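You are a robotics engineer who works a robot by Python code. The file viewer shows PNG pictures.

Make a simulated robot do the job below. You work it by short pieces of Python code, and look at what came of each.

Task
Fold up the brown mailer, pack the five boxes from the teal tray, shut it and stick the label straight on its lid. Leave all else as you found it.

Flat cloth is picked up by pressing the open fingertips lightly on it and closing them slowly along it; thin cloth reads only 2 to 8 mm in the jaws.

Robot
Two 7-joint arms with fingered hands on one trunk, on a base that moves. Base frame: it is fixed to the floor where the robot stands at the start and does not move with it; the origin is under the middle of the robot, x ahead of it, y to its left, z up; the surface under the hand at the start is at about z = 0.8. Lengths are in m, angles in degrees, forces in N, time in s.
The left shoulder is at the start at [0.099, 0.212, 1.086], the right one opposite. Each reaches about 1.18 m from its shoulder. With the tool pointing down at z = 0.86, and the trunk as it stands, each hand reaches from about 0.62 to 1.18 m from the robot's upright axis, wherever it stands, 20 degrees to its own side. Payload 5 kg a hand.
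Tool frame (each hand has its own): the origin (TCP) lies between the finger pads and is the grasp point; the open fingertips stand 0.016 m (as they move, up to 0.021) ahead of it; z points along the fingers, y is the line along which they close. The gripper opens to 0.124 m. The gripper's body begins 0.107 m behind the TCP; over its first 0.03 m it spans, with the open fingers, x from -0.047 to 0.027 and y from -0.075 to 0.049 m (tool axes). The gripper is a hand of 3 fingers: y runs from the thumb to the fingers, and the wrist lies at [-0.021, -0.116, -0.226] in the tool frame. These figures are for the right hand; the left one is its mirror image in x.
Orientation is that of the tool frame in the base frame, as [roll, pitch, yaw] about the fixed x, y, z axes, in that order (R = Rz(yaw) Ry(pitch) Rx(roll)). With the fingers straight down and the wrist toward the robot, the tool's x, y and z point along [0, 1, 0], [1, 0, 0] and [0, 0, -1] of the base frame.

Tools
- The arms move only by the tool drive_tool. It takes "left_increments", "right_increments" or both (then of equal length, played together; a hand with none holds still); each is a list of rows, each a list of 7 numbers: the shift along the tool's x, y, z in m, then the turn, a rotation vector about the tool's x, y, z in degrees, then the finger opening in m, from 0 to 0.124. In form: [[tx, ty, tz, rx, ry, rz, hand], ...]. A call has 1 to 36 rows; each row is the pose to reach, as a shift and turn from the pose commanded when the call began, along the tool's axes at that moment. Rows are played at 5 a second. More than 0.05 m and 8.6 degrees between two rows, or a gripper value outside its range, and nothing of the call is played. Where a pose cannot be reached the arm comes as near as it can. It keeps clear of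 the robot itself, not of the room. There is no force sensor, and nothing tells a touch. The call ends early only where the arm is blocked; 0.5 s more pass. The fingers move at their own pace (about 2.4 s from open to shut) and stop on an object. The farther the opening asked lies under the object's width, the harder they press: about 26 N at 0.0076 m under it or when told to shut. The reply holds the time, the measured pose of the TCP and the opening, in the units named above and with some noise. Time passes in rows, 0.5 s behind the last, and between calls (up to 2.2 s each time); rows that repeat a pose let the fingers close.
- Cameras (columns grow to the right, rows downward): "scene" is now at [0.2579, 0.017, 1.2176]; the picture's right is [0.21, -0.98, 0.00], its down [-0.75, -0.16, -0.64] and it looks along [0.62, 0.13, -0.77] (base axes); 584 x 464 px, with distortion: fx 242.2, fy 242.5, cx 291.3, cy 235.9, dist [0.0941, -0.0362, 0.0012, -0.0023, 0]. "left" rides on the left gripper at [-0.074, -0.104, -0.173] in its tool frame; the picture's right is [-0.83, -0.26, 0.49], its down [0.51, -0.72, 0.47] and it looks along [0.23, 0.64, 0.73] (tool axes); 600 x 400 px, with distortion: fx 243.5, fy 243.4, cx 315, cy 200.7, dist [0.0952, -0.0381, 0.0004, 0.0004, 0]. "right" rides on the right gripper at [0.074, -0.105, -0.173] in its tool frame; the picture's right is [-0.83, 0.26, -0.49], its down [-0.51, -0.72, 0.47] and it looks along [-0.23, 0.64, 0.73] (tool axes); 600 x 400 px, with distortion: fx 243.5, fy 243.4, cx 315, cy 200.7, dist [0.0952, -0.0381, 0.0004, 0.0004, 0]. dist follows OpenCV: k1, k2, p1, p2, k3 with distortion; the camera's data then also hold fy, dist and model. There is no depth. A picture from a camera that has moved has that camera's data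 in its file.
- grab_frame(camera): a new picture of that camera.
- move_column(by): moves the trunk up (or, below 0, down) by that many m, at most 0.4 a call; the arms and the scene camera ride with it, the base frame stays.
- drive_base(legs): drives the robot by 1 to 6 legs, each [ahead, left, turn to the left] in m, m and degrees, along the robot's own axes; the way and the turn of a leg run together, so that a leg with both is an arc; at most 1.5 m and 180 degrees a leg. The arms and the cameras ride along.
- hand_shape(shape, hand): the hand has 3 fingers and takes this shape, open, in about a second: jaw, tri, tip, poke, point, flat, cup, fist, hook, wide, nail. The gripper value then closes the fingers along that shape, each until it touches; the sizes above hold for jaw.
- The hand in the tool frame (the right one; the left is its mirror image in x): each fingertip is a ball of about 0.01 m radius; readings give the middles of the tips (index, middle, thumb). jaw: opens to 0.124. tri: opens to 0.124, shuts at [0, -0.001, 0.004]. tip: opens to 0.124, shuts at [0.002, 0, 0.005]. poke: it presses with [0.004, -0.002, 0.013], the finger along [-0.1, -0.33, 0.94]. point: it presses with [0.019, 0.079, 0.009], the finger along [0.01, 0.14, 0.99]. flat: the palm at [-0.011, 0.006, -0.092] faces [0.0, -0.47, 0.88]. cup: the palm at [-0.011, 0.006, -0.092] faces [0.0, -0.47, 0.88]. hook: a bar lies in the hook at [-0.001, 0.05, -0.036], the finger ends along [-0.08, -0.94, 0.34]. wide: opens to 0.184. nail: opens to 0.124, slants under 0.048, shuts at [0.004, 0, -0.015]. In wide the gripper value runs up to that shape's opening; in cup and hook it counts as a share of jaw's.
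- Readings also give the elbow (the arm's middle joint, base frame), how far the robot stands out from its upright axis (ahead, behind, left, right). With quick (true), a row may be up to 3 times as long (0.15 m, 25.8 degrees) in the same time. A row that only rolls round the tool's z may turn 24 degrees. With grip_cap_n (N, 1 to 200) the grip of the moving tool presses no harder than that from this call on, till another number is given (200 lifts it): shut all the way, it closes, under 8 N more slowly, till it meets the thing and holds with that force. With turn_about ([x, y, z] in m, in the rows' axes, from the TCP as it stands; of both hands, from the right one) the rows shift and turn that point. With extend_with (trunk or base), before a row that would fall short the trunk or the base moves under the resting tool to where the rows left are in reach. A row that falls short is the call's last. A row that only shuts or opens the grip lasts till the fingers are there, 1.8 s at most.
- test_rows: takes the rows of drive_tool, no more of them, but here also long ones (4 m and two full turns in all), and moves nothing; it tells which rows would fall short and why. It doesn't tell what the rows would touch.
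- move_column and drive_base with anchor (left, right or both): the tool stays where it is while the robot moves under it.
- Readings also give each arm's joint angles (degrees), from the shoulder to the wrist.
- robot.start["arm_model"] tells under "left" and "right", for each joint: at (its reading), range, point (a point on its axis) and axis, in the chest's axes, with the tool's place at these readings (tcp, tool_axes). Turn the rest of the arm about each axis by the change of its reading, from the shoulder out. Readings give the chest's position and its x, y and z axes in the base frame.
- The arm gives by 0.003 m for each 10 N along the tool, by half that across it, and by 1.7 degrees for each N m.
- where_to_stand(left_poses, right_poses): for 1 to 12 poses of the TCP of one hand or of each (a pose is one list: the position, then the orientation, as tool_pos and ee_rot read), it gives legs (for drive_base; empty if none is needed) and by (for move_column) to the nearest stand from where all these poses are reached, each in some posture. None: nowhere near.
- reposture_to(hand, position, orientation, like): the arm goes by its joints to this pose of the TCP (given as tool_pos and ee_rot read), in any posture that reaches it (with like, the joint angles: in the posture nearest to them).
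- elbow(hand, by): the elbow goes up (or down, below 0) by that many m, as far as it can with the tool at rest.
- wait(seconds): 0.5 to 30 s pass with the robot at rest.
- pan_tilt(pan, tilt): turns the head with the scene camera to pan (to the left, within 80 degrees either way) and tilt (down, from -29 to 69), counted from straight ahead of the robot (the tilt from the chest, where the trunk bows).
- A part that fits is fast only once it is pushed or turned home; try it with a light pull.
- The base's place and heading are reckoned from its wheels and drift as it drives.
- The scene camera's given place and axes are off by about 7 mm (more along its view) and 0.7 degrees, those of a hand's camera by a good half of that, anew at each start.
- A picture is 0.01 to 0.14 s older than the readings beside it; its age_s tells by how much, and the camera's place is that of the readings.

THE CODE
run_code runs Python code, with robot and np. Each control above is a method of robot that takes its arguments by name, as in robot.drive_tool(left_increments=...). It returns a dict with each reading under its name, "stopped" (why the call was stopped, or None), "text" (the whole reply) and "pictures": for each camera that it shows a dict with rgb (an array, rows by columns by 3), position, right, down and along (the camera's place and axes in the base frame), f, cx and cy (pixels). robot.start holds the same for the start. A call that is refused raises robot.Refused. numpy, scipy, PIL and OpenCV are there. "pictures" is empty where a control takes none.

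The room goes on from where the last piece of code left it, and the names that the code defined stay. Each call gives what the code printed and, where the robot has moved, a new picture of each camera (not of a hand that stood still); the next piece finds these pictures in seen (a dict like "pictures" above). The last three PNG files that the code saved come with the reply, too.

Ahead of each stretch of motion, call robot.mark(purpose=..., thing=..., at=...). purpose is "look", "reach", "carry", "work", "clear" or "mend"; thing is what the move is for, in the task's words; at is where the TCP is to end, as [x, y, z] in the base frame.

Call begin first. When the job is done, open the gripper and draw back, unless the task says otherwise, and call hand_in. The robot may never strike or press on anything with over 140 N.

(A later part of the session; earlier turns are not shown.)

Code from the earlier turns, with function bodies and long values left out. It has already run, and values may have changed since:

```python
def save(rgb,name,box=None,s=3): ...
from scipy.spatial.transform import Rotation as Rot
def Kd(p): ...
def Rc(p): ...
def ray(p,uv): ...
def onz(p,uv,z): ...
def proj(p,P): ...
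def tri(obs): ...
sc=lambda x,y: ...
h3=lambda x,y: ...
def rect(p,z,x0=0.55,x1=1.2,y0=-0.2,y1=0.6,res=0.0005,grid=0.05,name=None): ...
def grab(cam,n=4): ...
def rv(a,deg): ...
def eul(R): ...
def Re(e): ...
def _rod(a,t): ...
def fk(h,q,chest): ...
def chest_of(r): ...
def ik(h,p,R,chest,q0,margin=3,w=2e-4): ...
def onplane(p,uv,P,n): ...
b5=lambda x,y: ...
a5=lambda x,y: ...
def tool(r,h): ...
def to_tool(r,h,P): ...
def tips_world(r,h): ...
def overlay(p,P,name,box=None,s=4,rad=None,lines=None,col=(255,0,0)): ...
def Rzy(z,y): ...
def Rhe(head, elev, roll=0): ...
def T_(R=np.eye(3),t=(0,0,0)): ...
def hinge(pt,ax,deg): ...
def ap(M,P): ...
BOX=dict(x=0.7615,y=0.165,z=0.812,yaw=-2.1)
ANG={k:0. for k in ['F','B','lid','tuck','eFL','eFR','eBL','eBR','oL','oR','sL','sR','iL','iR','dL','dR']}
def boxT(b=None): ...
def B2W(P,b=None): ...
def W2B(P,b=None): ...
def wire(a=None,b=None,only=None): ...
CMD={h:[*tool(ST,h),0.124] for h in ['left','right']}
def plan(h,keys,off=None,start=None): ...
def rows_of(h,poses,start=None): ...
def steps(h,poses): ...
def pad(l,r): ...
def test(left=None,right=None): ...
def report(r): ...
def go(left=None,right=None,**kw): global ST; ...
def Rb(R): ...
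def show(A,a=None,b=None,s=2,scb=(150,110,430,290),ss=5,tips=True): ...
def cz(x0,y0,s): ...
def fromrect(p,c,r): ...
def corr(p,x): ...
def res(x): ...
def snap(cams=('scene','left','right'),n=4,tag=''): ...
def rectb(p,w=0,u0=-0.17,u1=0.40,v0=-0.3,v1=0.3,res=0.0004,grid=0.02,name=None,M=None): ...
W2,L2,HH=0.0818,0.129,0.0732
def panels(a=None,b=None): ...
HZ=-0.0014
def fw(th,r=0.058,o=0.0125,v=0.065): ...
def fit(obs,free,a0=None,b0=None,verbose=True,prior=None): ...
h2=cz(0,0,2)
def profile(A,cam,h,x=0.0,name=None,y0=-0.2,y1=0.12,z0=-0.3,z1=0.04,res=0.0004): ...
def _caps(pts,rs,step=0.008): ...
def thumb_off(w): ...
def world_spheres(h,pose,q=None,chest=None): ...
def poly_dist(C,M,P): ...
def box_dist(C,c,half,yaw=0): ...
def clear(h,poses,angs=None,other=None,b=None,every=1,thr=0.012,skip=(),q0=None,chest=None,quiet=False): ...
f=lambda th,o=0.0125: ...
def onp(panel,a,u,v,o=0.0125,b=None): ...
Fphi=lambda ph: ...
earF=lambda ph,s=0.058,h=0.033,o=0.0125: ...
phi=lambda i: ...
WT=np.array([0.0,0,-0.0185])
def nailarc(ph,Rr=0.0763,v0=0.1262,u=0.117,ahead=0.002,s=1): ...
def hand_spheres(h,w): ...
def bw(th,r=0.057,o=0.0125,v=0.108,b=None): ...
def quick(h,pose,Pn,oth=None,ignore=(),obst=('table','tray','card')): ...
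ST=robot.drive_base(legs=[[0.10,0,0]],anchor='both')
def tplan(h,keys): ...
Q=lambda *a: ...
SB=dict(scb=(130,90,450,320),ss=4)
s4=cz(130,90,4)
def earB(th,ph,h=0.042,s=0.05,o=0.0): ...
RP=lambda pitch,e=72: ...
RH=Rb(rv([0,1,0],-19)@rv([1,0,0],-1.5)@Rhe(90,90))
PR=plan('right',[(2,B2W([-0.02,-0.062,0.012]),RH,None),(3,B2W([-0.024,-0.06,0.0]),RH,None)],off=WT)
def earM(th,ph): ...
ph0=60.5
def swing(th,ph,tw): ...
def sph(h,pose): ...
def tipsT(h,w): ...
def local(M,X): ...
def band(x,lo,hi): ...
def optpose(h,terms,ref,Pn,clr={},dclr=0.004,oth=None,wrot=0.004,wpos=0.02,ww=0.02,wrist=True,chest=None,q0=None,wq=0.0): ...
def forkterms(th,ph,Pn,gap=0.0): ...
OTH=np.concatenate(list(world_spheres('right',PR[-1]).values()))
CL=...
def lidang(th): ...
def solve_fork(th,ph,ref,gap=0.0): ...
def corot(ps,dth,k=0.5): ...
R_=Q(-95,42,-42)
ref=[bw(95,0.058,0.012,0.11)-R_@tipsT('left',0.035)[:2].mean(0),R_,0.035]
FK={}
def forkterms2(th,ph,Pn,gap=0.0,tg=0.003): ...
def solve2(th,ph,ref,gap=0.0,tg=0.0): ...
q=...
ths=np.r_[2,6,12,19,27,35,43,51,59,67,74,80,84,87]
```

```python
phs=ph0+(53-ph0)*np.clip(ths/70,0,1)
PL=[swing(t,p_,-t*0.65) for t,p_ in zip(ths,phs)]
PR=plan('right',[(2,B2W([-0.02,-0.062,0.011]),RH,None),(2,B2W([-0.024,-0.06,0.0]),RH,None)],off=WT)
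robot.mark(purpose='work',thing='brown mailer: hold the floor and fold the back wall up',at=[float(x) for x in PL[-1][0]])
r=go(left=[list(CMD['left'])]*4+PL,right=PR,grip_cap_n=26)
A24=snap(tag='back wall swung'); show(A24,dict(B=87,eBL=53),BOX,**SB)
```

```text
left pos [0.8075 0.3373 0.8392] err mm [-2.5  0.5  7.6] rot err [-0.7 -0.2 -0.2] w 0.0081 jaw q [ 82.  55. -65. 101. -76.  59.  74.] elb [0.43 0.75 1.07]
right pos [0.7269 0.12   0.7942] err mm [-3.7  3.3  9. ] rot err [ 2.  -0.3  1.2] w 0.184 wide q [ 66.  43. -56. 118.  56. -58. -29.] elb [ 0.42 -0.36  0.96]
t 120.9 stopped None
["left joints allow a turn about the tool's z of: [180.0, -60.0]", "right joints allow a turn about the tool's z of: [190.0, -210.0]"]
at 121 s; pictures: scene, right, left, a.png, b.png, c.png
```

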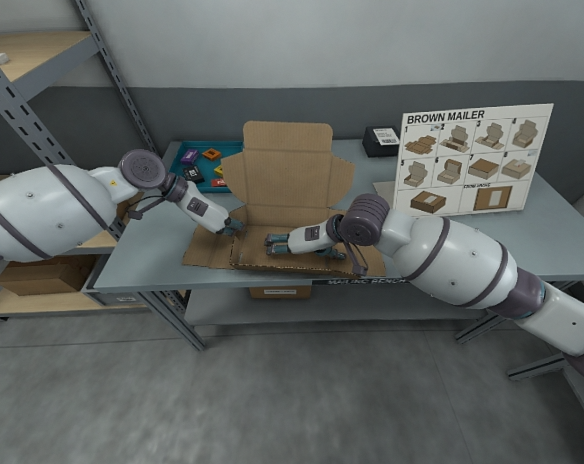

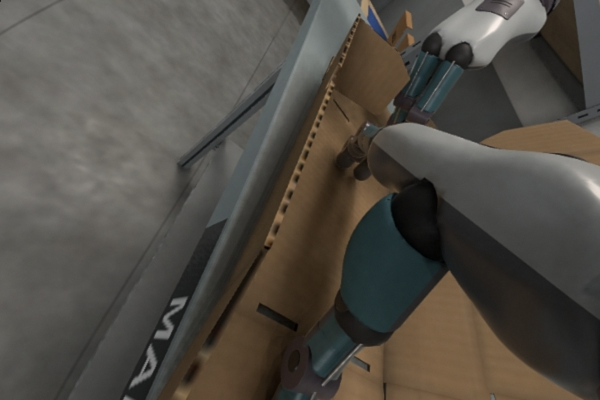

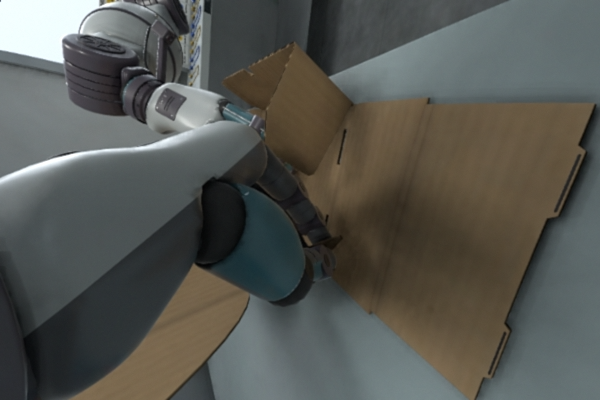

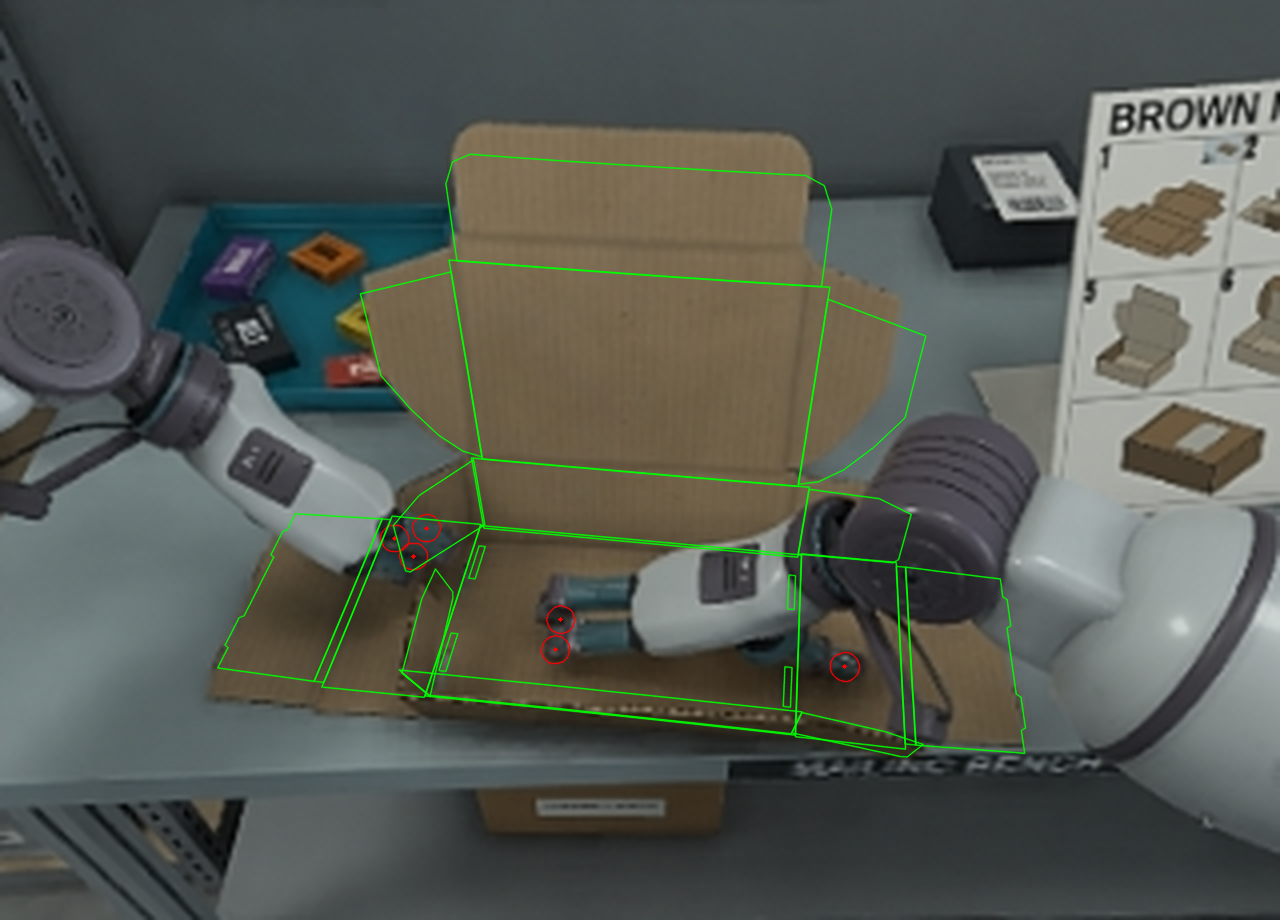

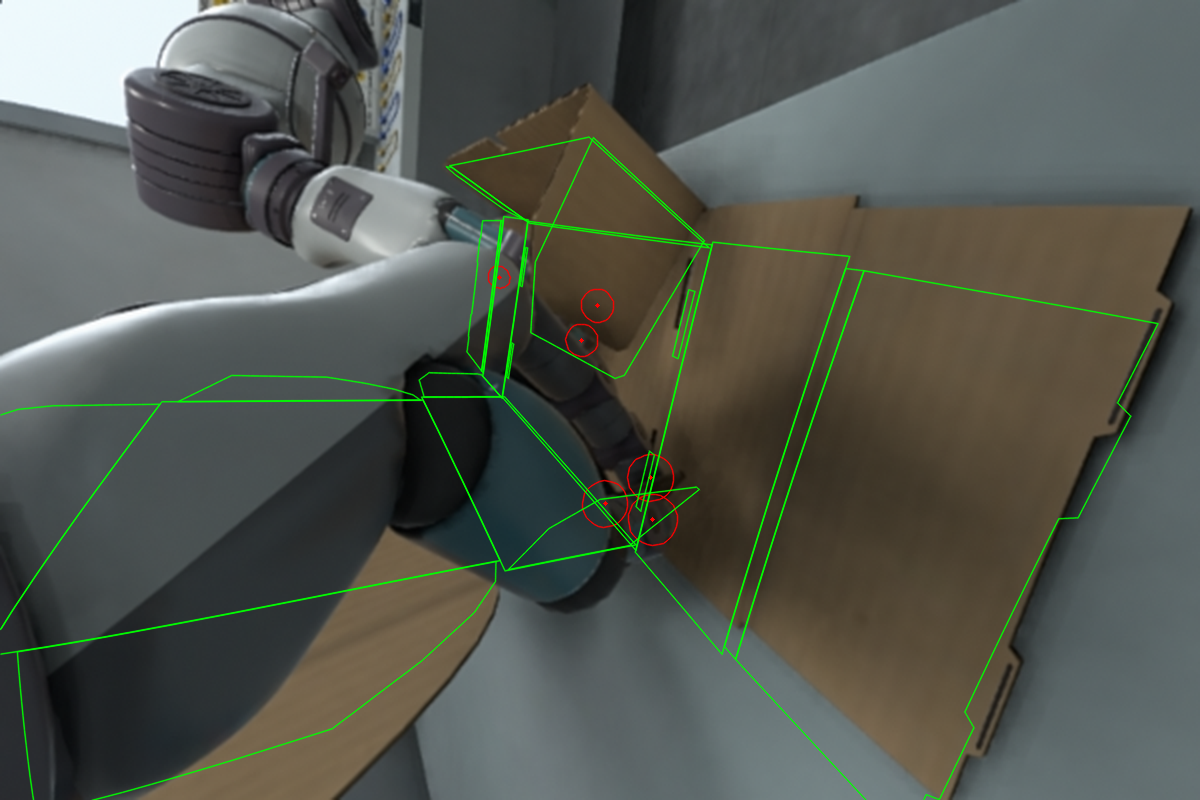

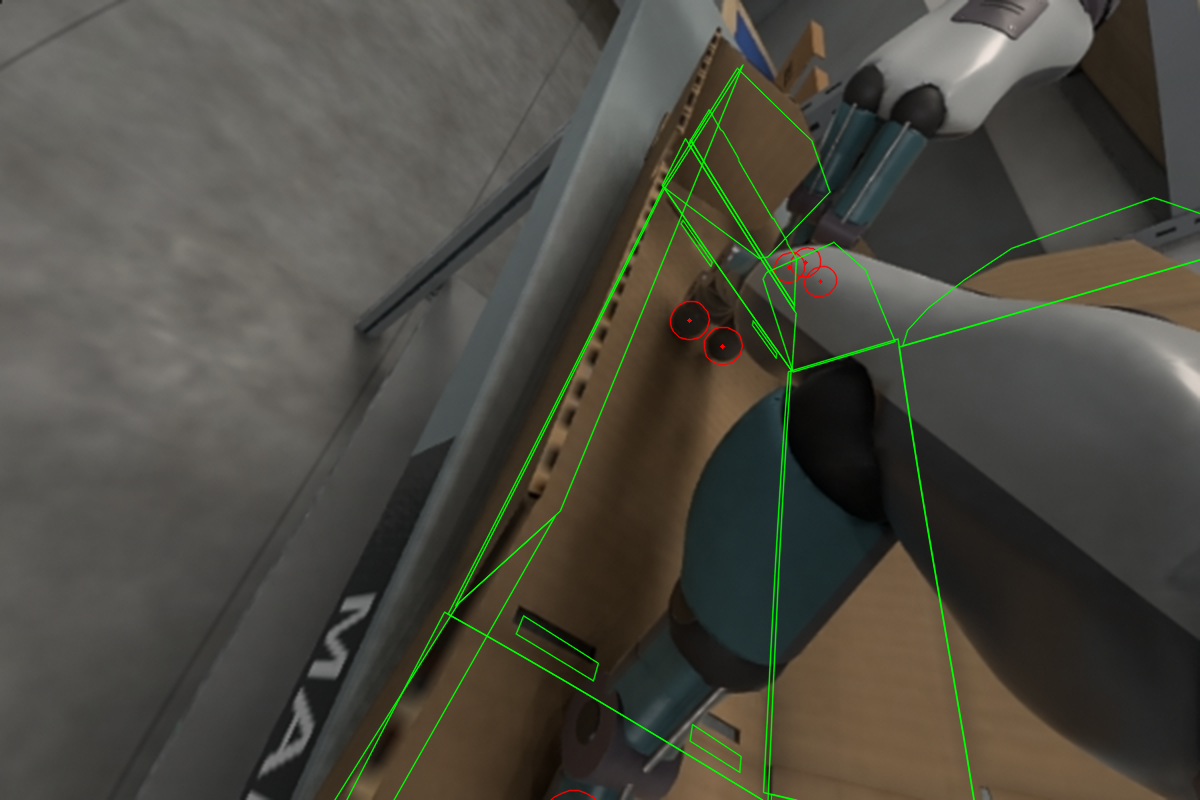

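```python
A=A24
obs=[(A['left'],'iL',(-.0757,.2793),h2(1189,207)),(A['left'],'oL',(-.083,.202),h2(857,195)),(A['left'],'oL',(.083,.202),h2(738,627)),(A['left'],'F',(-.155,.1262),h2(588,85)),
(A['scene'],'iL',(-.0757,.2793),s4(210,697)),(A['scene'],'lid',(.315,.118),s4(455,242)),(A['scene'],'lid',(.315,-.118),s4(805,247)),(A['scene'],'dL',(.286,.181),s4(364,278)),(A['scene'],'dR',(.286,-.181),s4(899,296)),
(A['right'],'floor',(-.0433,-.1225),h2(557,632)),(A['right'],'floor',(.0433,-.1225),h2(716,723)),(A['right'],'F',(-.155,-.1262),h2(535,495))]
a,b=fit(obs,['x','y','yaw','F','B'],dict(ANG,B=80),BOX)
print(ST['chest position'],ST['chest axes'])
for h in ('left','right'): print(h,W2B(tips_world(ST,h),b).round(4))
show(A,dict(a,eBL=45),b,**SB)
```

```text
{'x': (np.float64(0.7476), np.float64(0.8)), 'y': (np.float64(0.1793), np.float64(0.8)), 'yaw': (np.float64(-4.7477), np.float64(0.2)), 'F': (np.float64(68.2), np.float64(0.7)), 'B': (np.float64(71.3), np.float64(1.4))}
res [11.2  5.9  4.1  4.2  1.7  2.1  1.3  1.   0.5  3.4  2.   4.4]
[0.1549, 0.1607, 1.241] [[0.8862, 0.0, -0.4633], [0.0, 1.0, -0.0002], [0.4633, 0.0002, 0.8862]]
left [[0.0373 0.1556 0.0274]
 [0.053  0.1467 0.0423]
 [0.0484 0.1711 0.0338]]
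right [[-0.0262  0.0418  0.008 ]
 [-0.0037  0.0408  0.0142]
 [-0.0264 -0.1636  0.0091]]
at 121 s; pictures: a.png, b.png, c.png
```

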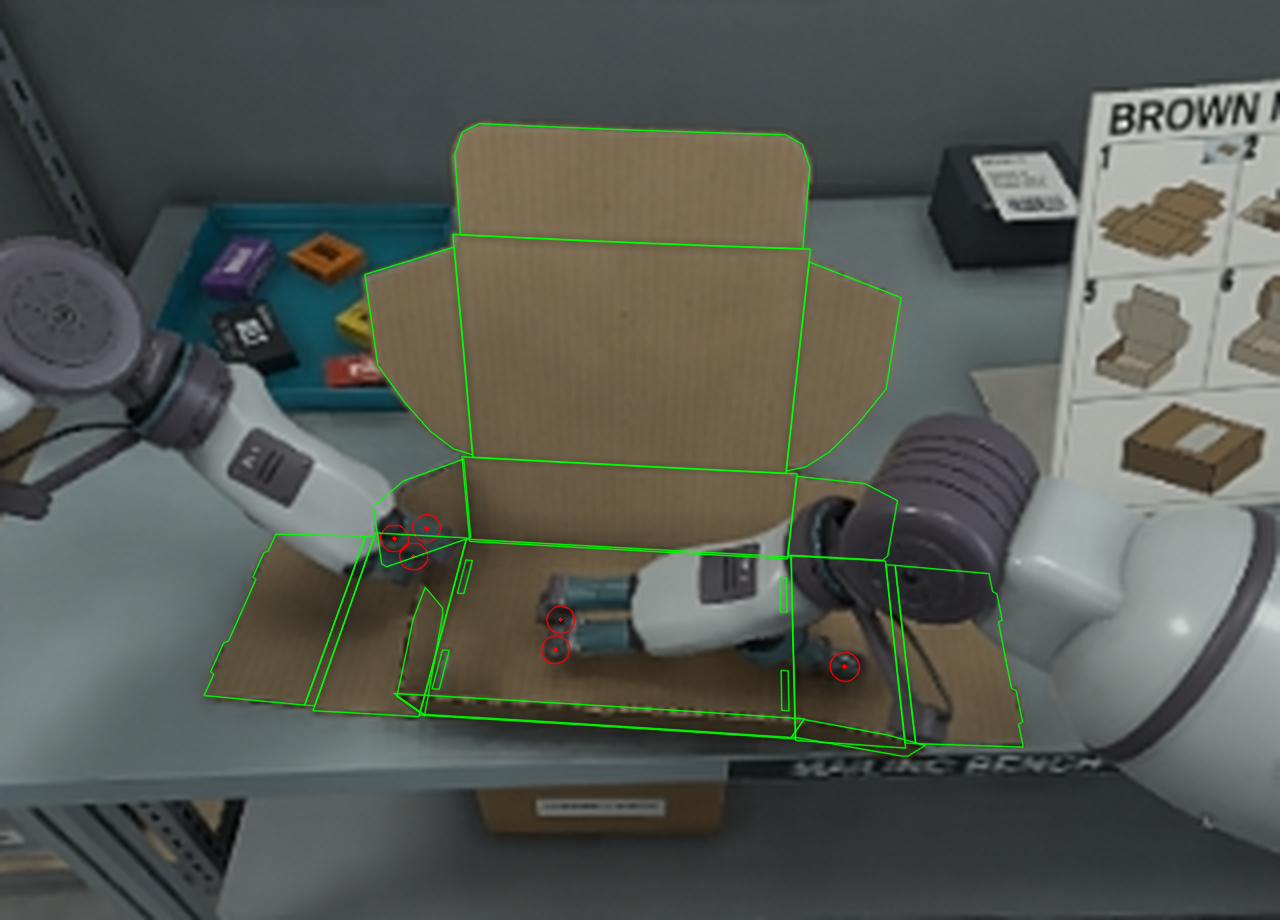

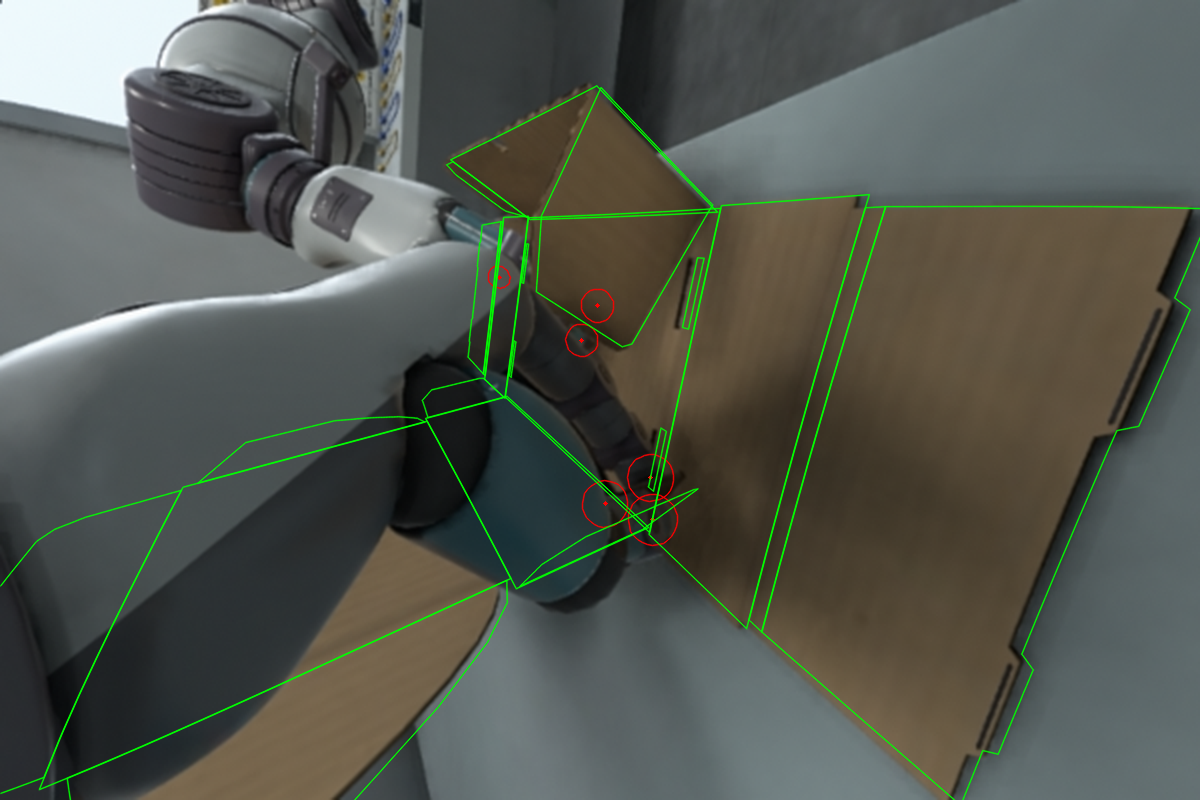

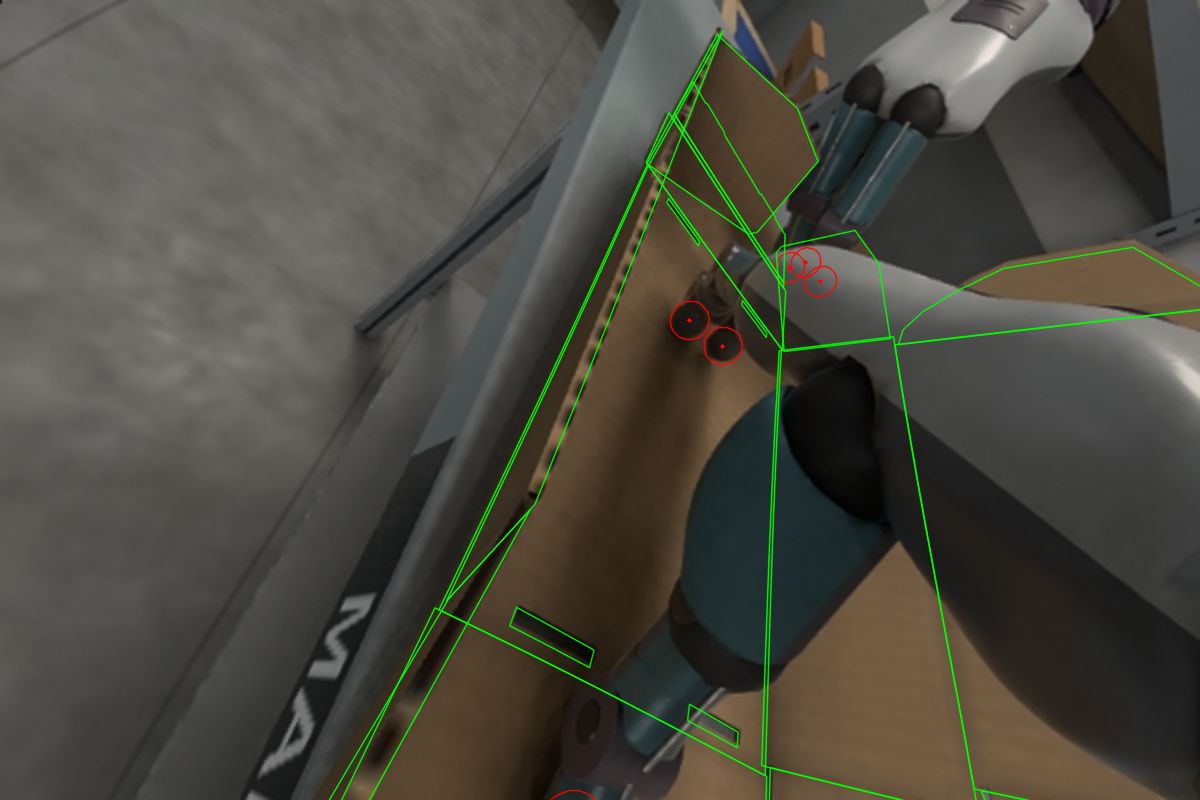

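```python
obs2=obs[:4]*2+obs[4:]+[(A['left'],'floor',(-.0433,.1225),h2(684,293))]*2
a,b=fit(obs2,['x','y','yaw','F','B'],dict(ANG,B=72),b)
BOX.update(x=float(b['x']),y=float(b['y']),yaw=float(b['yaw'])); ANG.update(F=68.5,B=float(a['B']))
def rot_about(ps,dth,k=1.0,axis=(0,-1,0),c=None):
    Bm=boxT()[:3,:3]; Rk=Bm@rv(list(axis),dth)@Bm.T; Rk2=Bm@rv(list(axis),dth*k)@Bm.T; c=B2W([W2,0,HZ]) if c is None else c
    return [c+Rk@(ps[0]-c),Rk2@ps[1],ps[2]]
pa,Ra=tool(ST,'left'); sag=CMD['left'][0]-pa
dd=np.array([3,7,11,15,18])
for k in (1,0.7):
    PA=[rot_about([pa,CMD['left'][1],0.0],d,k) for d in dd]
    print(k); clear('left',PA,lambda i:dict(B=ANG['B']+dd[i],eBL=55),skip=('eBL',),thr=0.012)
```

```text
{'x': (np.float64(0.7487), np.float64(0.5)), 'y': (np.float64(0.1765), np.float64(0.3)), 'yaw': (np.float64(-4.4234), np.float64(0.1)), 'F': (np.float64(67.7), np.float64(0.6)), 'B': (np.float64(72.5), np.float64(1.2))}
res [ 0.7  1.4  2.3  2.8  0.7  1.4  2.3  2.8  0.6  1.7  2.1  0.7  1.3  9.7  6.3 16.8  2.3  2.3]
1
  index-eFL: min 4.1 mm at row 4 (rows 0..4)
  index-oL: min 2.1 mm at row 4 (rows 1..4)
  index-table: min 4.8 mm at row 4 (rows 2..4)
  middle-eFL: min -9.2 mm at row 4 (rows 1..4)
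  end q [ 75.  61. -64. 111. -87.  41.  68.] elbow [0.37 0.77 1.07]
0.7
  index-eFL: min 4.2 mm at row 4 (rows 0..4)
  index-oL: min 2.6 mm at row 4 (rows 1..4)
  index-table: min 5.3 mm at row 4 (rows 2..4)
  middle-eFL: min -4.9 mm at row 4 (rows 1..4)
  end q [ 77.  60. -65. 109. -84.  46.  70.] elbow [0.39 0.77 1.07]
at 121 s; pictures: none, as the robot has not moved
```

```python
dd=np.array([2.5,6,10,13.5,16])
Bm=boxT()[:3,:3]
PA=[rot_about([pa,CMD['left'][1],0.0],d,0.7) for d in dd]
PA=[[p+sag+Bm@np.array([0.0032,0.0042,0])*d/16,R,w] for (p,R,w),d in zip(PA,dd)]
robot.mark(purpose='work',thing='brown mailer: fold the back wall up',at=[float(x) for x in PA[-1][0]])
r=go(left=PA)
A25=snap(tag='back wall swung 2'); show(A25,dict(B=87,eBL=50),BOX,**SB)
```

```text
left pos [0.8004 0.3417 0.8259] err mm [-4.1  0.3  5.6] rot err [-0.7 -0.4 -0.6] w 0.008 jaw q [ 77.  59. -64. 107. -81.  48.  68.] elb [0.39 0.77 1.06]
right pos [0.7271 0.1202 0.7947] err mm [-3.5  3.5  9.5] rot err [ 2.2 -0.1  0.9] w 0.1835 wide q [ 66.  43. -56. 118.  56. -58. -29.] elb [ 0.42 -0.36  0.96]
t 122.5 stopped None
["left joints allow a turn about the tool's z of: [160.0, -260.0]"]
at 123 s; pictures: scene, left, a.png, b.png, c.png
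```

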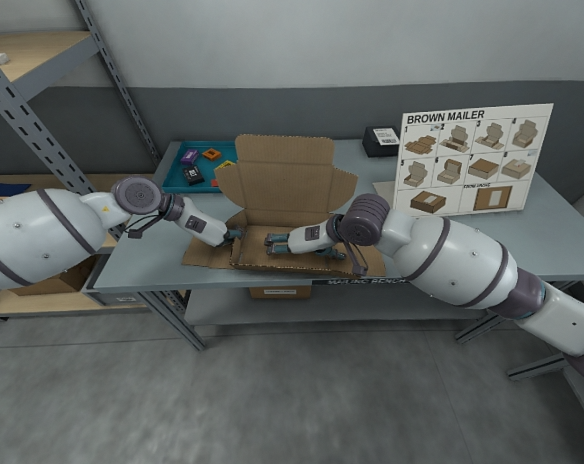

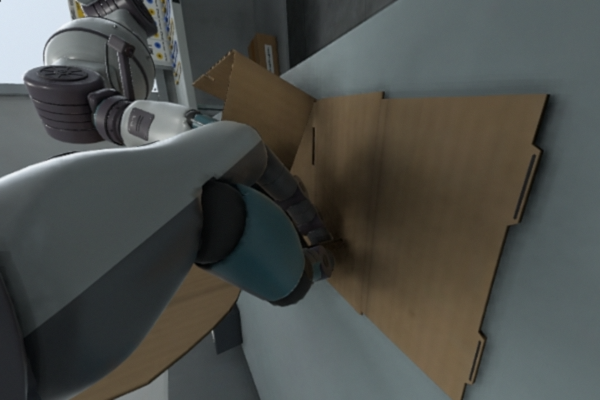

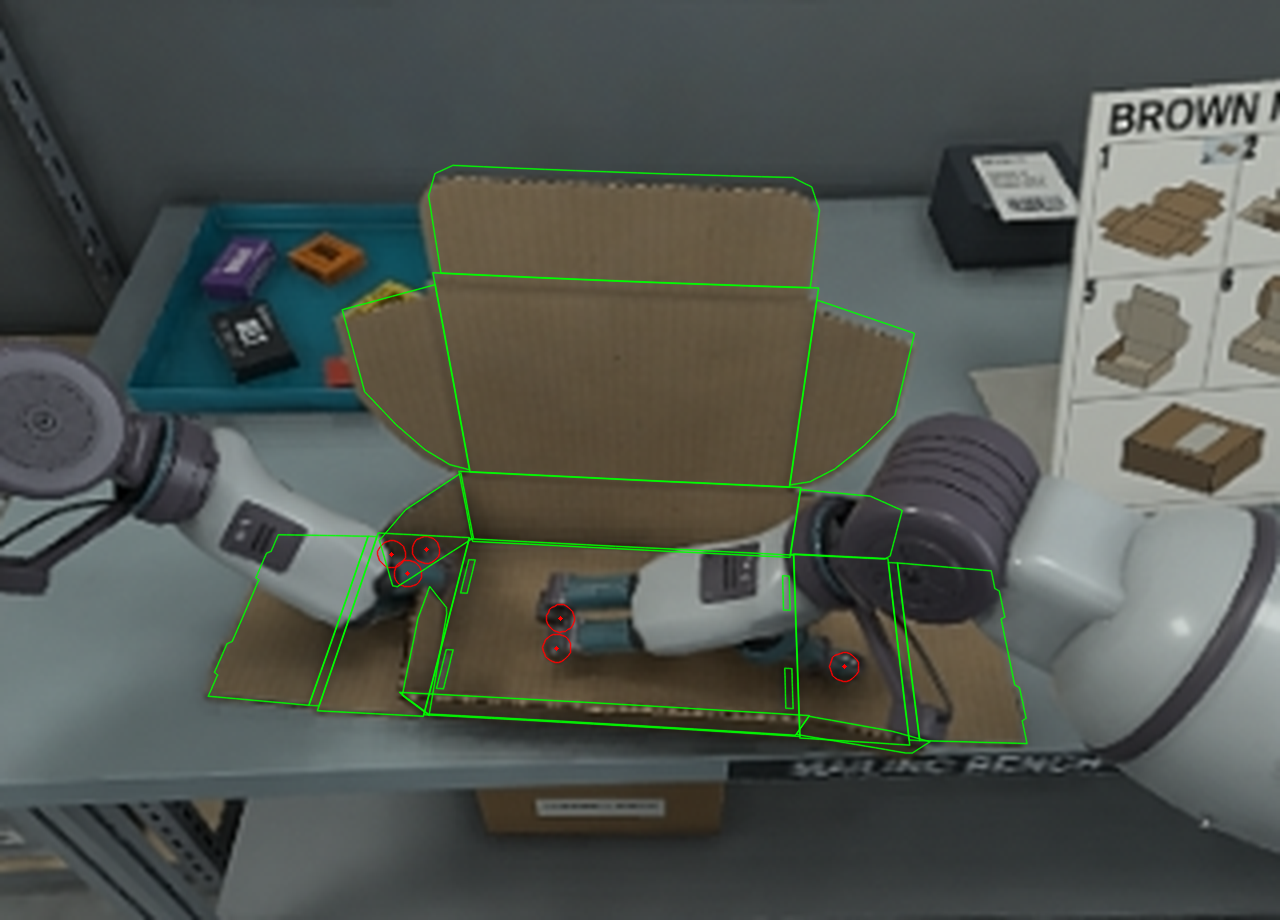

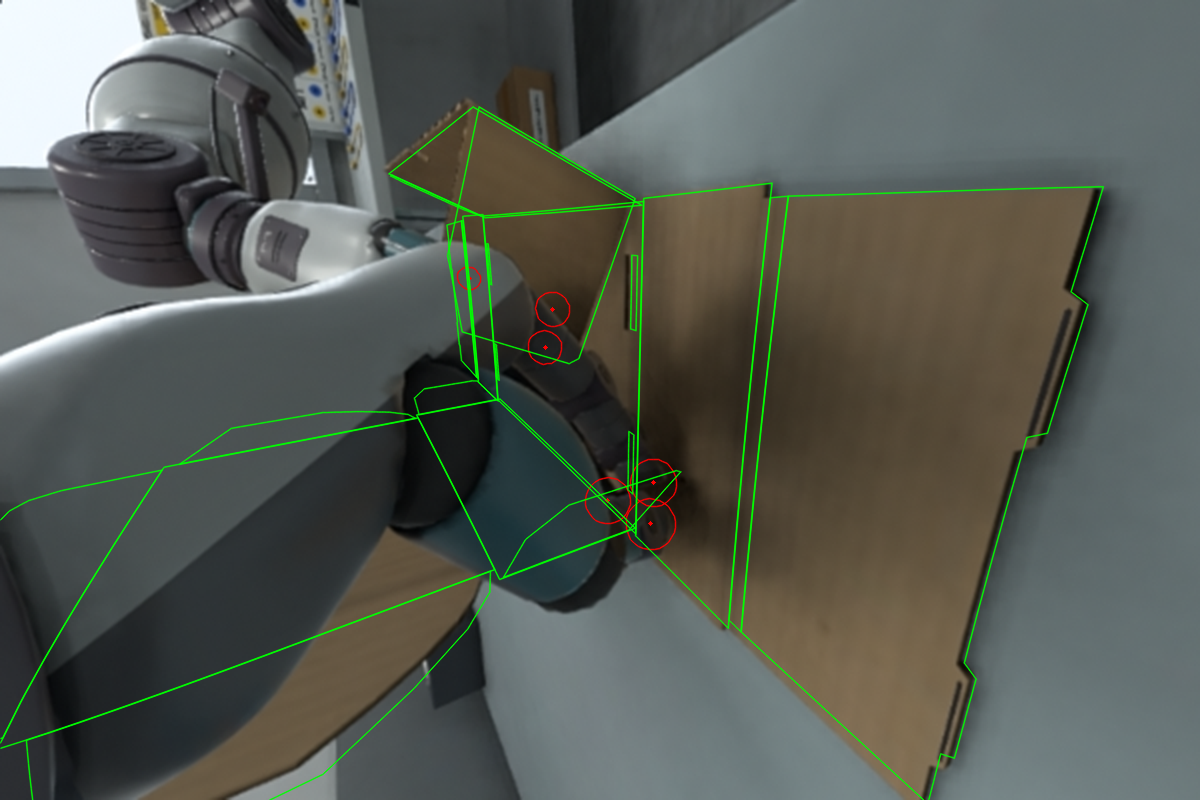

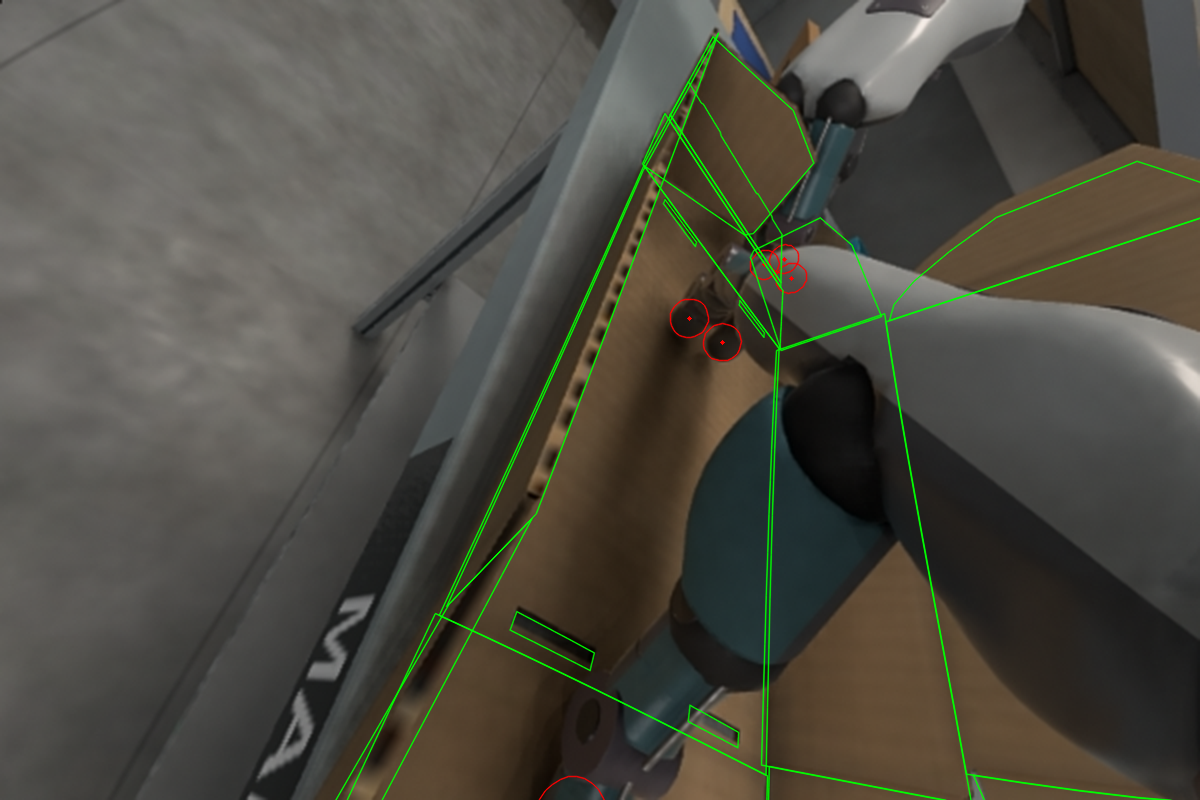

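```python
A=A25
obs=[(A['left'],'iL',(-.0757,.2793),h2(1094,188)),(A['left'],'oL',(-.083,.202),h2(766,184)),(A['left'],'oL',(.083,.202),h2(725,629)),(A['left'],'F',(-.155,.1262),h2(470,100)),(A['left'],'floor',(-.0433,.1225),h2(628,292)),
(A['scene'],'iL',(-.0757,.2793),s4(210,697)),(A['scene'],'lid',(.315,.118),s4(430,283)),(A['scene'],'lid',(.315,-.118),s4(815,298)),(A['scene'],'dL',(.286,.181),s4(335,320)),(A['scene'],'dR',(.286,-.181),s4(912,342)),(A['scene'],'iR',(-.0757,-.2793),s4(1021,747))]
a,b=fit(obs,['x','y','yaw','F','B'],dict(ANG,B=89),BOX)
BOX.update(x=float(b['x']),y=float(b['y']),yaw=float(b['yaw']))
OTH=np.concatenate(list(world_spheres('right',[*tool(ST,'right'),0.184]).values()))
def forkterms2(th,ph,Pn,gap=0.0,tg=0.003,hb=(0.056,0.068)):
    def t(ps,T):
        lw=local(Pn['B'][0],T[:2]); le=local(Pn['eBL'][0],T[2]); i=np.argmax(lw[:,2])
        return [2*(lw[:,2].max()+0.0114+gap),band(lw[i,1],0.098,0.110),band(lw[i,0]-W2,*hb),band(le[2],0.0119+tg,0.1)]
    return t
def solve2(th,ph,ref,gap=0.0,tg=0.0,hb=(0.056,0.068)):
    Pn=panels(dict(B=th,eBL=ph)); return optpose('left',forkterms2(th,ph,Pn,gap,tg,hb),ref,Pn,{**CL,('index','lid'):-0.0005,'table':0.008,'oL':0.008},oth=OTH,wrot=0.01)
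def build_fork(th0=50,ph0=36):
    R_=Q(-95,42,-42); ref=[bw(95,0.058,0.012,0.11)-R_@tipsT('left',0.035)[:2].mean(0),R_,0.035]
    FK={}; FK[95]=solve_fork(95,-5,ref)
    for a,b_,ph in [(95,107,-5),(107,119,-5),(119,130,-5),(95,84,0)]: FK[b_]=solve_fork(b_,ph,corot(FK[a][0],b_-a))
    FK[73]=solve2(73,20,corot(FK[84][0],-11,0.3),hb=(0.06,0.07)); FK[62]=solve2(62,ph0,corot(FK[73][0],-11,0.3),hb=(0.066,0.078)); FK[th0]=solve2(th0,ph0,corot(FK[62][0],th0-62,0.3),gap=0.006,tg=0.008,hb=(0.074,0.09))
    q=np.array(ST['left_joint angles'])
    for th in sorted(FK):
        ps,e=FK[th]; Rl=boxT()[:3,:3].T@ps[1]; q,e1,e2=ik('left',ps[0],ps[1],chest_of(ST),q)
        print(th,round(e,1),'z',Rl[:,2].round(2),'y',Rl[:,1].round(2),'w',round(ps[2],3),W2B(ps[0]).round(3),np.round(q),round(e1,4), W2B(tipsT('left',ps[2])@ps[1].T+ps[0]).round(3).tolist())
    return FK
FK=build_fork()
Rl=boxT()[:3,:3].T@CMD['left'][1]; print('now z',Rl[:,2].round(2),'y',Rl[:,1].round(2),W2B(tips_world(ST,'left')).round(3),np.degrees(Rot.from_matrix(CMD['left'][1].T@FK[50][0][1]).magnitude()))
```

```text
{'x': (np.float64(0.7491), np.float64(1.0)), 'y': (np.float64(0.1753), np.float64(0.3)), 'yaw': (np.float64(-4.3445), np.float64(0.2)), 'F': (np.float64(66.5), np.float64(0.7)), 'B': (np.float64(90.0), np.float64(0.6))}
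res [0.2 1.3 1.3 2.  2.3 0.4 0.1 1.4 1.  1.3 2.2]
50 13.1 z [-0.37 -0.86 -0.36] y [ 0.9  -0.43  0.11] w 0.073 [0.105 0.127 0.032] [ 79.  44. -69.  70. -27.  54. 152.] 0.0 [[0.143, 0.1, 0.043], [0.149, 0.107, 0.02], [0.062, 0.143, 0.026]]
62 10.9 z [-0.39 -0.8  -0.45] y [ 0.78 -0.55  0.31] w 0.06 [0.098 0.132 0.034] [ 79.  42. -66.  66. -28.  62. 137.] 0.0 [[0.123, 0.104, 0.051], [0.135, 0.11, 0.031], [0.065, 0.151, 0.02]]
73 13.9 z [-0.33 -0.75 -0.58] y [ 0.7  -0.6   0.39] w 0.04 [0.096 0.132 0.04 ] [ 80.  44. -66.  70. -32.  60. 131.] 0.0 [[0.109, 0.108, 0.055], [0.125, 0.114, 0.038], [0.073, 0.147, 0.026]]
84 0.7 z [-0.23 -0.71 -0.67] y [ 0.6  -0.64  0.48] w 0.036 [0.091 0.138 0.046] [ 79.  46. -63.  74. -35.  58. 123.] 0.0 [[0.1, 0.115, 0.061], [0.119, 0.121, 0.047], [0.073, 0.154, 0.03]]
95 0.0 z [-0.12 -0.67 -0.73] y [ 0.46 -0.69  0.56] w 0.035 [0.083 0.138 0.048] [ 77.  48. -61.  79. -37.  57. 113.] 0.0 [[0.088, 0.114, 0.063], [0.109, 0.121, 0.053], [0.07, 0.155, 0.029]]
107 0.0 z [-0.   -0.65 -0.76] y [ 0.36 -0.71  0.6 ] w 0.034 [0.073 0.138 0.048] [ 74.  50. -59.  83. -38.  53. 106.] 0.0 [[0.074, 0.114, 0.062], [0.097, 0.121, 0.056], [0.063, 0.155, 0.028]]
119 0.0 z [ 0.16 -0.63 -0.76] y [ 0.25 -0.72  0.65] w 0.033 [0.063 0.138 0.045] [ 69.  52. -55.  89. -39.  48.  96.] 0.0 [[0.062, 0.114, 0.058], [0.085, 0.121, 0.057], [0.057, 0.155, 0.025]]
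130 3.1 z [ 0.17 -0.69 -0.7 ] y [ 0.15 -0.69  0.71] w 0.031 [0.058 0.139 0.036] [ 66.  50. -51.  86. -35.  54.  86.] 0.0 [[0.054, 0.116, 0.05], [0.078, 0.122, 0.05], [0.055, 0.154, 0.015]]
now z [ 0.67 -0.21 -0.72] y [-0.48 -0.86 -0.2 ] [[0.032 0.165 0.013]
 [0.043 0.151 0.028]
 [0.042 0.178 0.022]] 138.91900946872772
at 123 s; pictures: none, as the robot has not moved
```

```python
def desc(ps):
    Rl=boxT()[:3,:3].T@ps[1]; return 'z %s y %s w %.3f tips %s'%(Rl[:,2].round(2),Rl[:,1].round(2),ps[2],W2B(tipsT('left',ps[2])@ps[1].T+ps[0]).round(3).tolist())
def ang(Ra,Rb_): return np.degrees(Rot.from_matrix(Ra.T@Rb_).magnitude())
for hd,el,ro in [(-90,30,-50),(-100,30,-60),(-110,25,-70),(-90,45,-40),(-100,40,-55),(-110,35,-65),(-80,25,-70)]:
    R_=Q(hd,el,ro); w=0.11
    ref=[bw(50,0.07,0.018,0.106)-R_@tipsT('left',w)[0],R_,w]
    ps,e=solve2(50,36,ref,gap=0.005,tg=0.008,hb=(0.06,0.085))
    print((hd,el,ro),round(e,1),desc(ps),round(ang(ps[1],CMD['left'][1])),round(ang(ps[1],FK[84][0][1])))
```

```text
(-90, 30, -50) 1.0 z [-0.35 -0.85 -0.39] y [ 0.9  -0.42  0.1 ] w 0.108 tips [[0.136, 0.11, 0.038], [0.142, 0.118, 0.015], [0.024, 0.168, 0.018]] 138 37
(-100, 30, -60) 0.8 z [-0.37 -0.85 -0.39] y [ 0.89 -0.44  0.1 ] w 0.109 tips [[0.136, 0.11, 0.038], [0.142, 0.118, 0.015], [0.024, 0.171, 0.018]] 138 37
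(-110, 25, -70) 0.6 z [-0.38 -0.84 -0.38] y [ 0.89 -0.44  0.09] w 0.109 tips [[0.136, 0.11, 0.038], [0.142, 0.118, 0.015], [0.024, 0.171, 0.019]] 138 37
(-90, 45, -40) 1.1 z [-0.37 -0.84 -0.39] y [ 0.9  -0.44  0.1 ] w 0.109 tips [[0.136, 0.11, 0.038], [0.142, 0.118, 0.015], [0.024, 0.171, 0.018]] 138 36
(-100, 40, -55) 0.8 z [-0.37 -0.84 -0.39] y [ 0.89 -0.44  0.1 ] w 0.109 tips [[0.136, 0.11, 0.038], [0.142, 0.118, 0.015], [0.024, 0.171, 0.018]] 138 37
(-110, 35, -65) 0.7 z [-0.37 -0.84 -0.38] y [ 0.89 -0.44  0.09] w 0.109 tips [[0.136, 0.11, 0.038], [0.142, 0.118, 0.015], [0.024, 0.171, 0.018]] 138 37
(-80, 25, -70) 2.2 z [-0.01 -0.93 -0.37] y [ 1.   -0.04  0.07] w 0.104 tips [[0.135, 0.111, 0.036], [0.137, 0.12, 0.014], [0.013, 0.121, 0.02]] 151 51
at 123 s; pictures: none, as the robot has not moved
```

```python
def build_fork(th0=50,ph0=36):
    R_=Q(-95,42,-42); ref=[bw(95,0.058,0.012,0.11)-R_@tipsT('left',0.035)[:2].mean(0),R_,0.035]
    FK={}; FK[95]=solve_fork(95,-5,ref)
    for a,b_,ph in [(95,107,-5),(107,119,-5),(119,130,-5),(95,84,0)]: FK[b_]=solve_fork(b_,ph,corot(FK[a][0],b_-a))
    R_=Q(-110,25,-70); ref=[bw(th0,0.07,0.018,0.106)-R_@tipsT('left',0.11)[0],R_,0.11]
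    FK[th0]=solve2(th0,ph0,ref,gap=0.005,tg=0.008,hb=(0.06,0.085))
    FK[62]=solve2(62,ph0,corot(FK[th0][0],62-th0,1.0),hb=(0.06,0.072)); FK[73]=solve2(73,22,corot(FK[62][0],11,1.0),hb=(0.058,0.066))
    q=np.array(ST['left_joint angles'])
    for th in sorted(FK):
        ps,e=FK[th]; q,e1,e2=ik('left',ps[0],ps[1],chest_of(ST),q); print(th,round(e,1),desc(ps),np.round(q),round(e1,4))
    return FK
FK=build_fork()
Bm=boxT()[:3,:3]; pe,Re_,we=FK[50][0]; p0,R0,_=CMD['left']
from scipy.spatial.transform import Slerp
def sl(Ra,Rb_,t): return Slerp([0,1],Rot.from_matrix([Ra,Rb_]))(t).as_matrix()
PL=plan('left',[(2,p0+Bm@[0.0,0.003,0.006],sl(R0,Re_,0.02),0.028),(4,B2W([0.03,0.21,0.065]),sl(R0,Re_,0.2),0.06),(7,B2W([0.065,0.25,0.075]),sl(R0,Re_,0.6),0.10),(7,pe+Bm@[0.004,0.085,0.012],Re_,we)])
print(steps('left',PL))
q=clear('left',PL,lambda i:dict(B=90 if i<1 else 50,eBL=50 if i<1 else 36),thr=0.015)
```

```text
50 0.6 z [-0.38 -0.84 -0.38] y [ 0.89 -0.44  0.09] w 0.109 tips [[0.136, 0.11, 0.038], [0.142, 0.118, 0.015], [0.024, 0.171, 0.019]] [ 78.  47. -69.  73. -29.  54. 152.] 0.0
62 0.2 z [-0.35 -0.83 -0.43] y [ 0.87 -0.46  0.19] w 0.094 tips [[0.12, 0.11, 0.047], [0.129, 0.117, 0.025], [0.025, 0.166, 0.018]] [ 77.  48. -67.  75. -29.  53. 146.] 0.0
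73 0.0 z [-0.27 -0.83 -0.49] y [ 0.82 -0.46  0.33] w 0.082 tips [[0.112, 0.107, 0.058], [0.124, 0.115, 0.039], [0.033, 0.158, 0.018]] [ 74.  49. -63.  78. -29.  51. 138.] 0.0
84 0.7 z [-0.23 -0.71 -0.67] y [ 0.6  -0.64  0.48] w 0.036 tips [[0.1, 0.115, 0.061], [0.119, 0.121, 0.047], [0.073, 0.154, 0.03]] [ 78.  46. -62.  74. -36.  59. 123.] 0.0
95 0.0 z [-0.12 -0.67 -0.73] y [ 0.46 -0.69  0.56] w 0.035 tips [[0.088, 0.114, 0.063], [0.109, 0.121, 0.053], [0.07, 0.155, 0.029]] [ 76.  47. -60.  79. -38.  57. 114.] 0.0
107 0.0 z [-0.   -0.65 -0.76] y [ 0.36 -0.71  0.6 ] w 0.034 tips [[0.074, 0.114, 0.062], [0.097, 0.121, 0.056], [0.063, 0.155, 0.028]] [ 74.  49. -58.  83. -39.  54. 106.] 0.0
119 0.0 z [ 0.16 -0.63 -0.76] y [ 0.25 -0.72  0.65] w 0.033 tips [[0.062, 0.114, 0.058], [0.085, 0.121, 0.057], [0.057, 0.155, 0.025]] [ 69.  52. -54.  89. -40.  49.  96.] 0.0
130 3.1 z [ 0.17 -0.69 -0.7 ] y [ 0.15 -0.69  0.71] w 0.031 tips [[0.054, 0.116, 0.05], [0.078, 0.122, 0.05], [0.055, 0.154, 0.015]] [ 65.  49. -50.  86. -36.  54.  87.] 0.0
(np.float64(0.017715675535917467), np.float64(8.480339384266815))
  index-eBL: min -4.5 mm at row 0 (rows 0..0)
  index-eFL: min 7.7 mm at row 1 (rows 0..2)
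  index-oL: min -2.6 mm at row 0 (rows 0..2)
  index-table: min 0.1 mm at row 0 (rows 0..2)
  middle-eBL: min -5.0 mm at row 0 (rows 0..11)
  middle-eFL: min 1.7 mm at row 0 (rows 0..2)
  middle-oL: min 13.4 mm at row 0 (rows 0..0)
  thumb-eBL: min -2.0 mm at row 1 (rows 1..2)
  thumb-oL: min 9.6 mm at row 0 (rows 0..1)
  thumb-table: min 12.3 mm at row 0 (rows 0..0)
  end q [ 79.  50. -66.  66. -28.  64. 150.] elbow [0.44 0.71 1.03]
at 123 s; pictures: none, as the robot has not moved
```

```python
Pn=panels(dict(B=50,eBL=36))
ds=[quick('left',ps,Pn) for ps in PL]; print([(round(d*1e3),w[0][:2]+'-'+w[1]) for d,w in ds])
if min(d for d,w in ds[2:])>0.001:
    robot.mark(purpose='reach',thing='brown mailer: back wall, to crease it further',at=[float(x) for x in PL[-1][0]])
    r=go(left=PL)
    A26=snap(tag='pre-fork'); show(A26,dict(B=50,eBL=36),BOX,**SB)
```

```text
[(-6, 'th-eBL'), (-2, 'th-eBL'), (4, 'th-eBL'), (20, 'mi-eFL'), (31, 'mi-eBL'), (32, 'mi-eBL'), (30, 'mi-eBL'), (26, 'mi-eBL'), (20, 'mi-eBL'), (13, 'mi-eBL'), (10, 'mi-eBL'), (13, 'mi-eBL'), (18, 'in-eBL'), (18, 'in-eBL'), (19, 'in-eBL'), (21, 'in-eBL'), (23, 'in-eBL'), (27, 'th-iL'), (24, 'th-iL'), (20, 'mi-table')]
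left pos [0.8524 0.3984 0.839 ] err mm [-0.7  0.1 -1.6] rot err [-0.   0.2 -0. ] w 0.1108 jaw q [ 78.  50. -66.  66. -28.  64. 151.] elb [0.44 0.72 1.03]
right pos [0.7273 0.1203 0.7944] err mm [-3.3  3.6  9.2] rot err [ 2.3 -0.1  0.8] w 0.184 wide q [ 66.  43. -56. 118.  56. -58. -29.] elb [ 0.42 -0.36  0.95]
t 127.8 stopped None
["left joints allow a turn about the tool's z of: [60.0, -20.0]"]
at 128 s; pictures: scene, left, a.png, b.png, c.png
```

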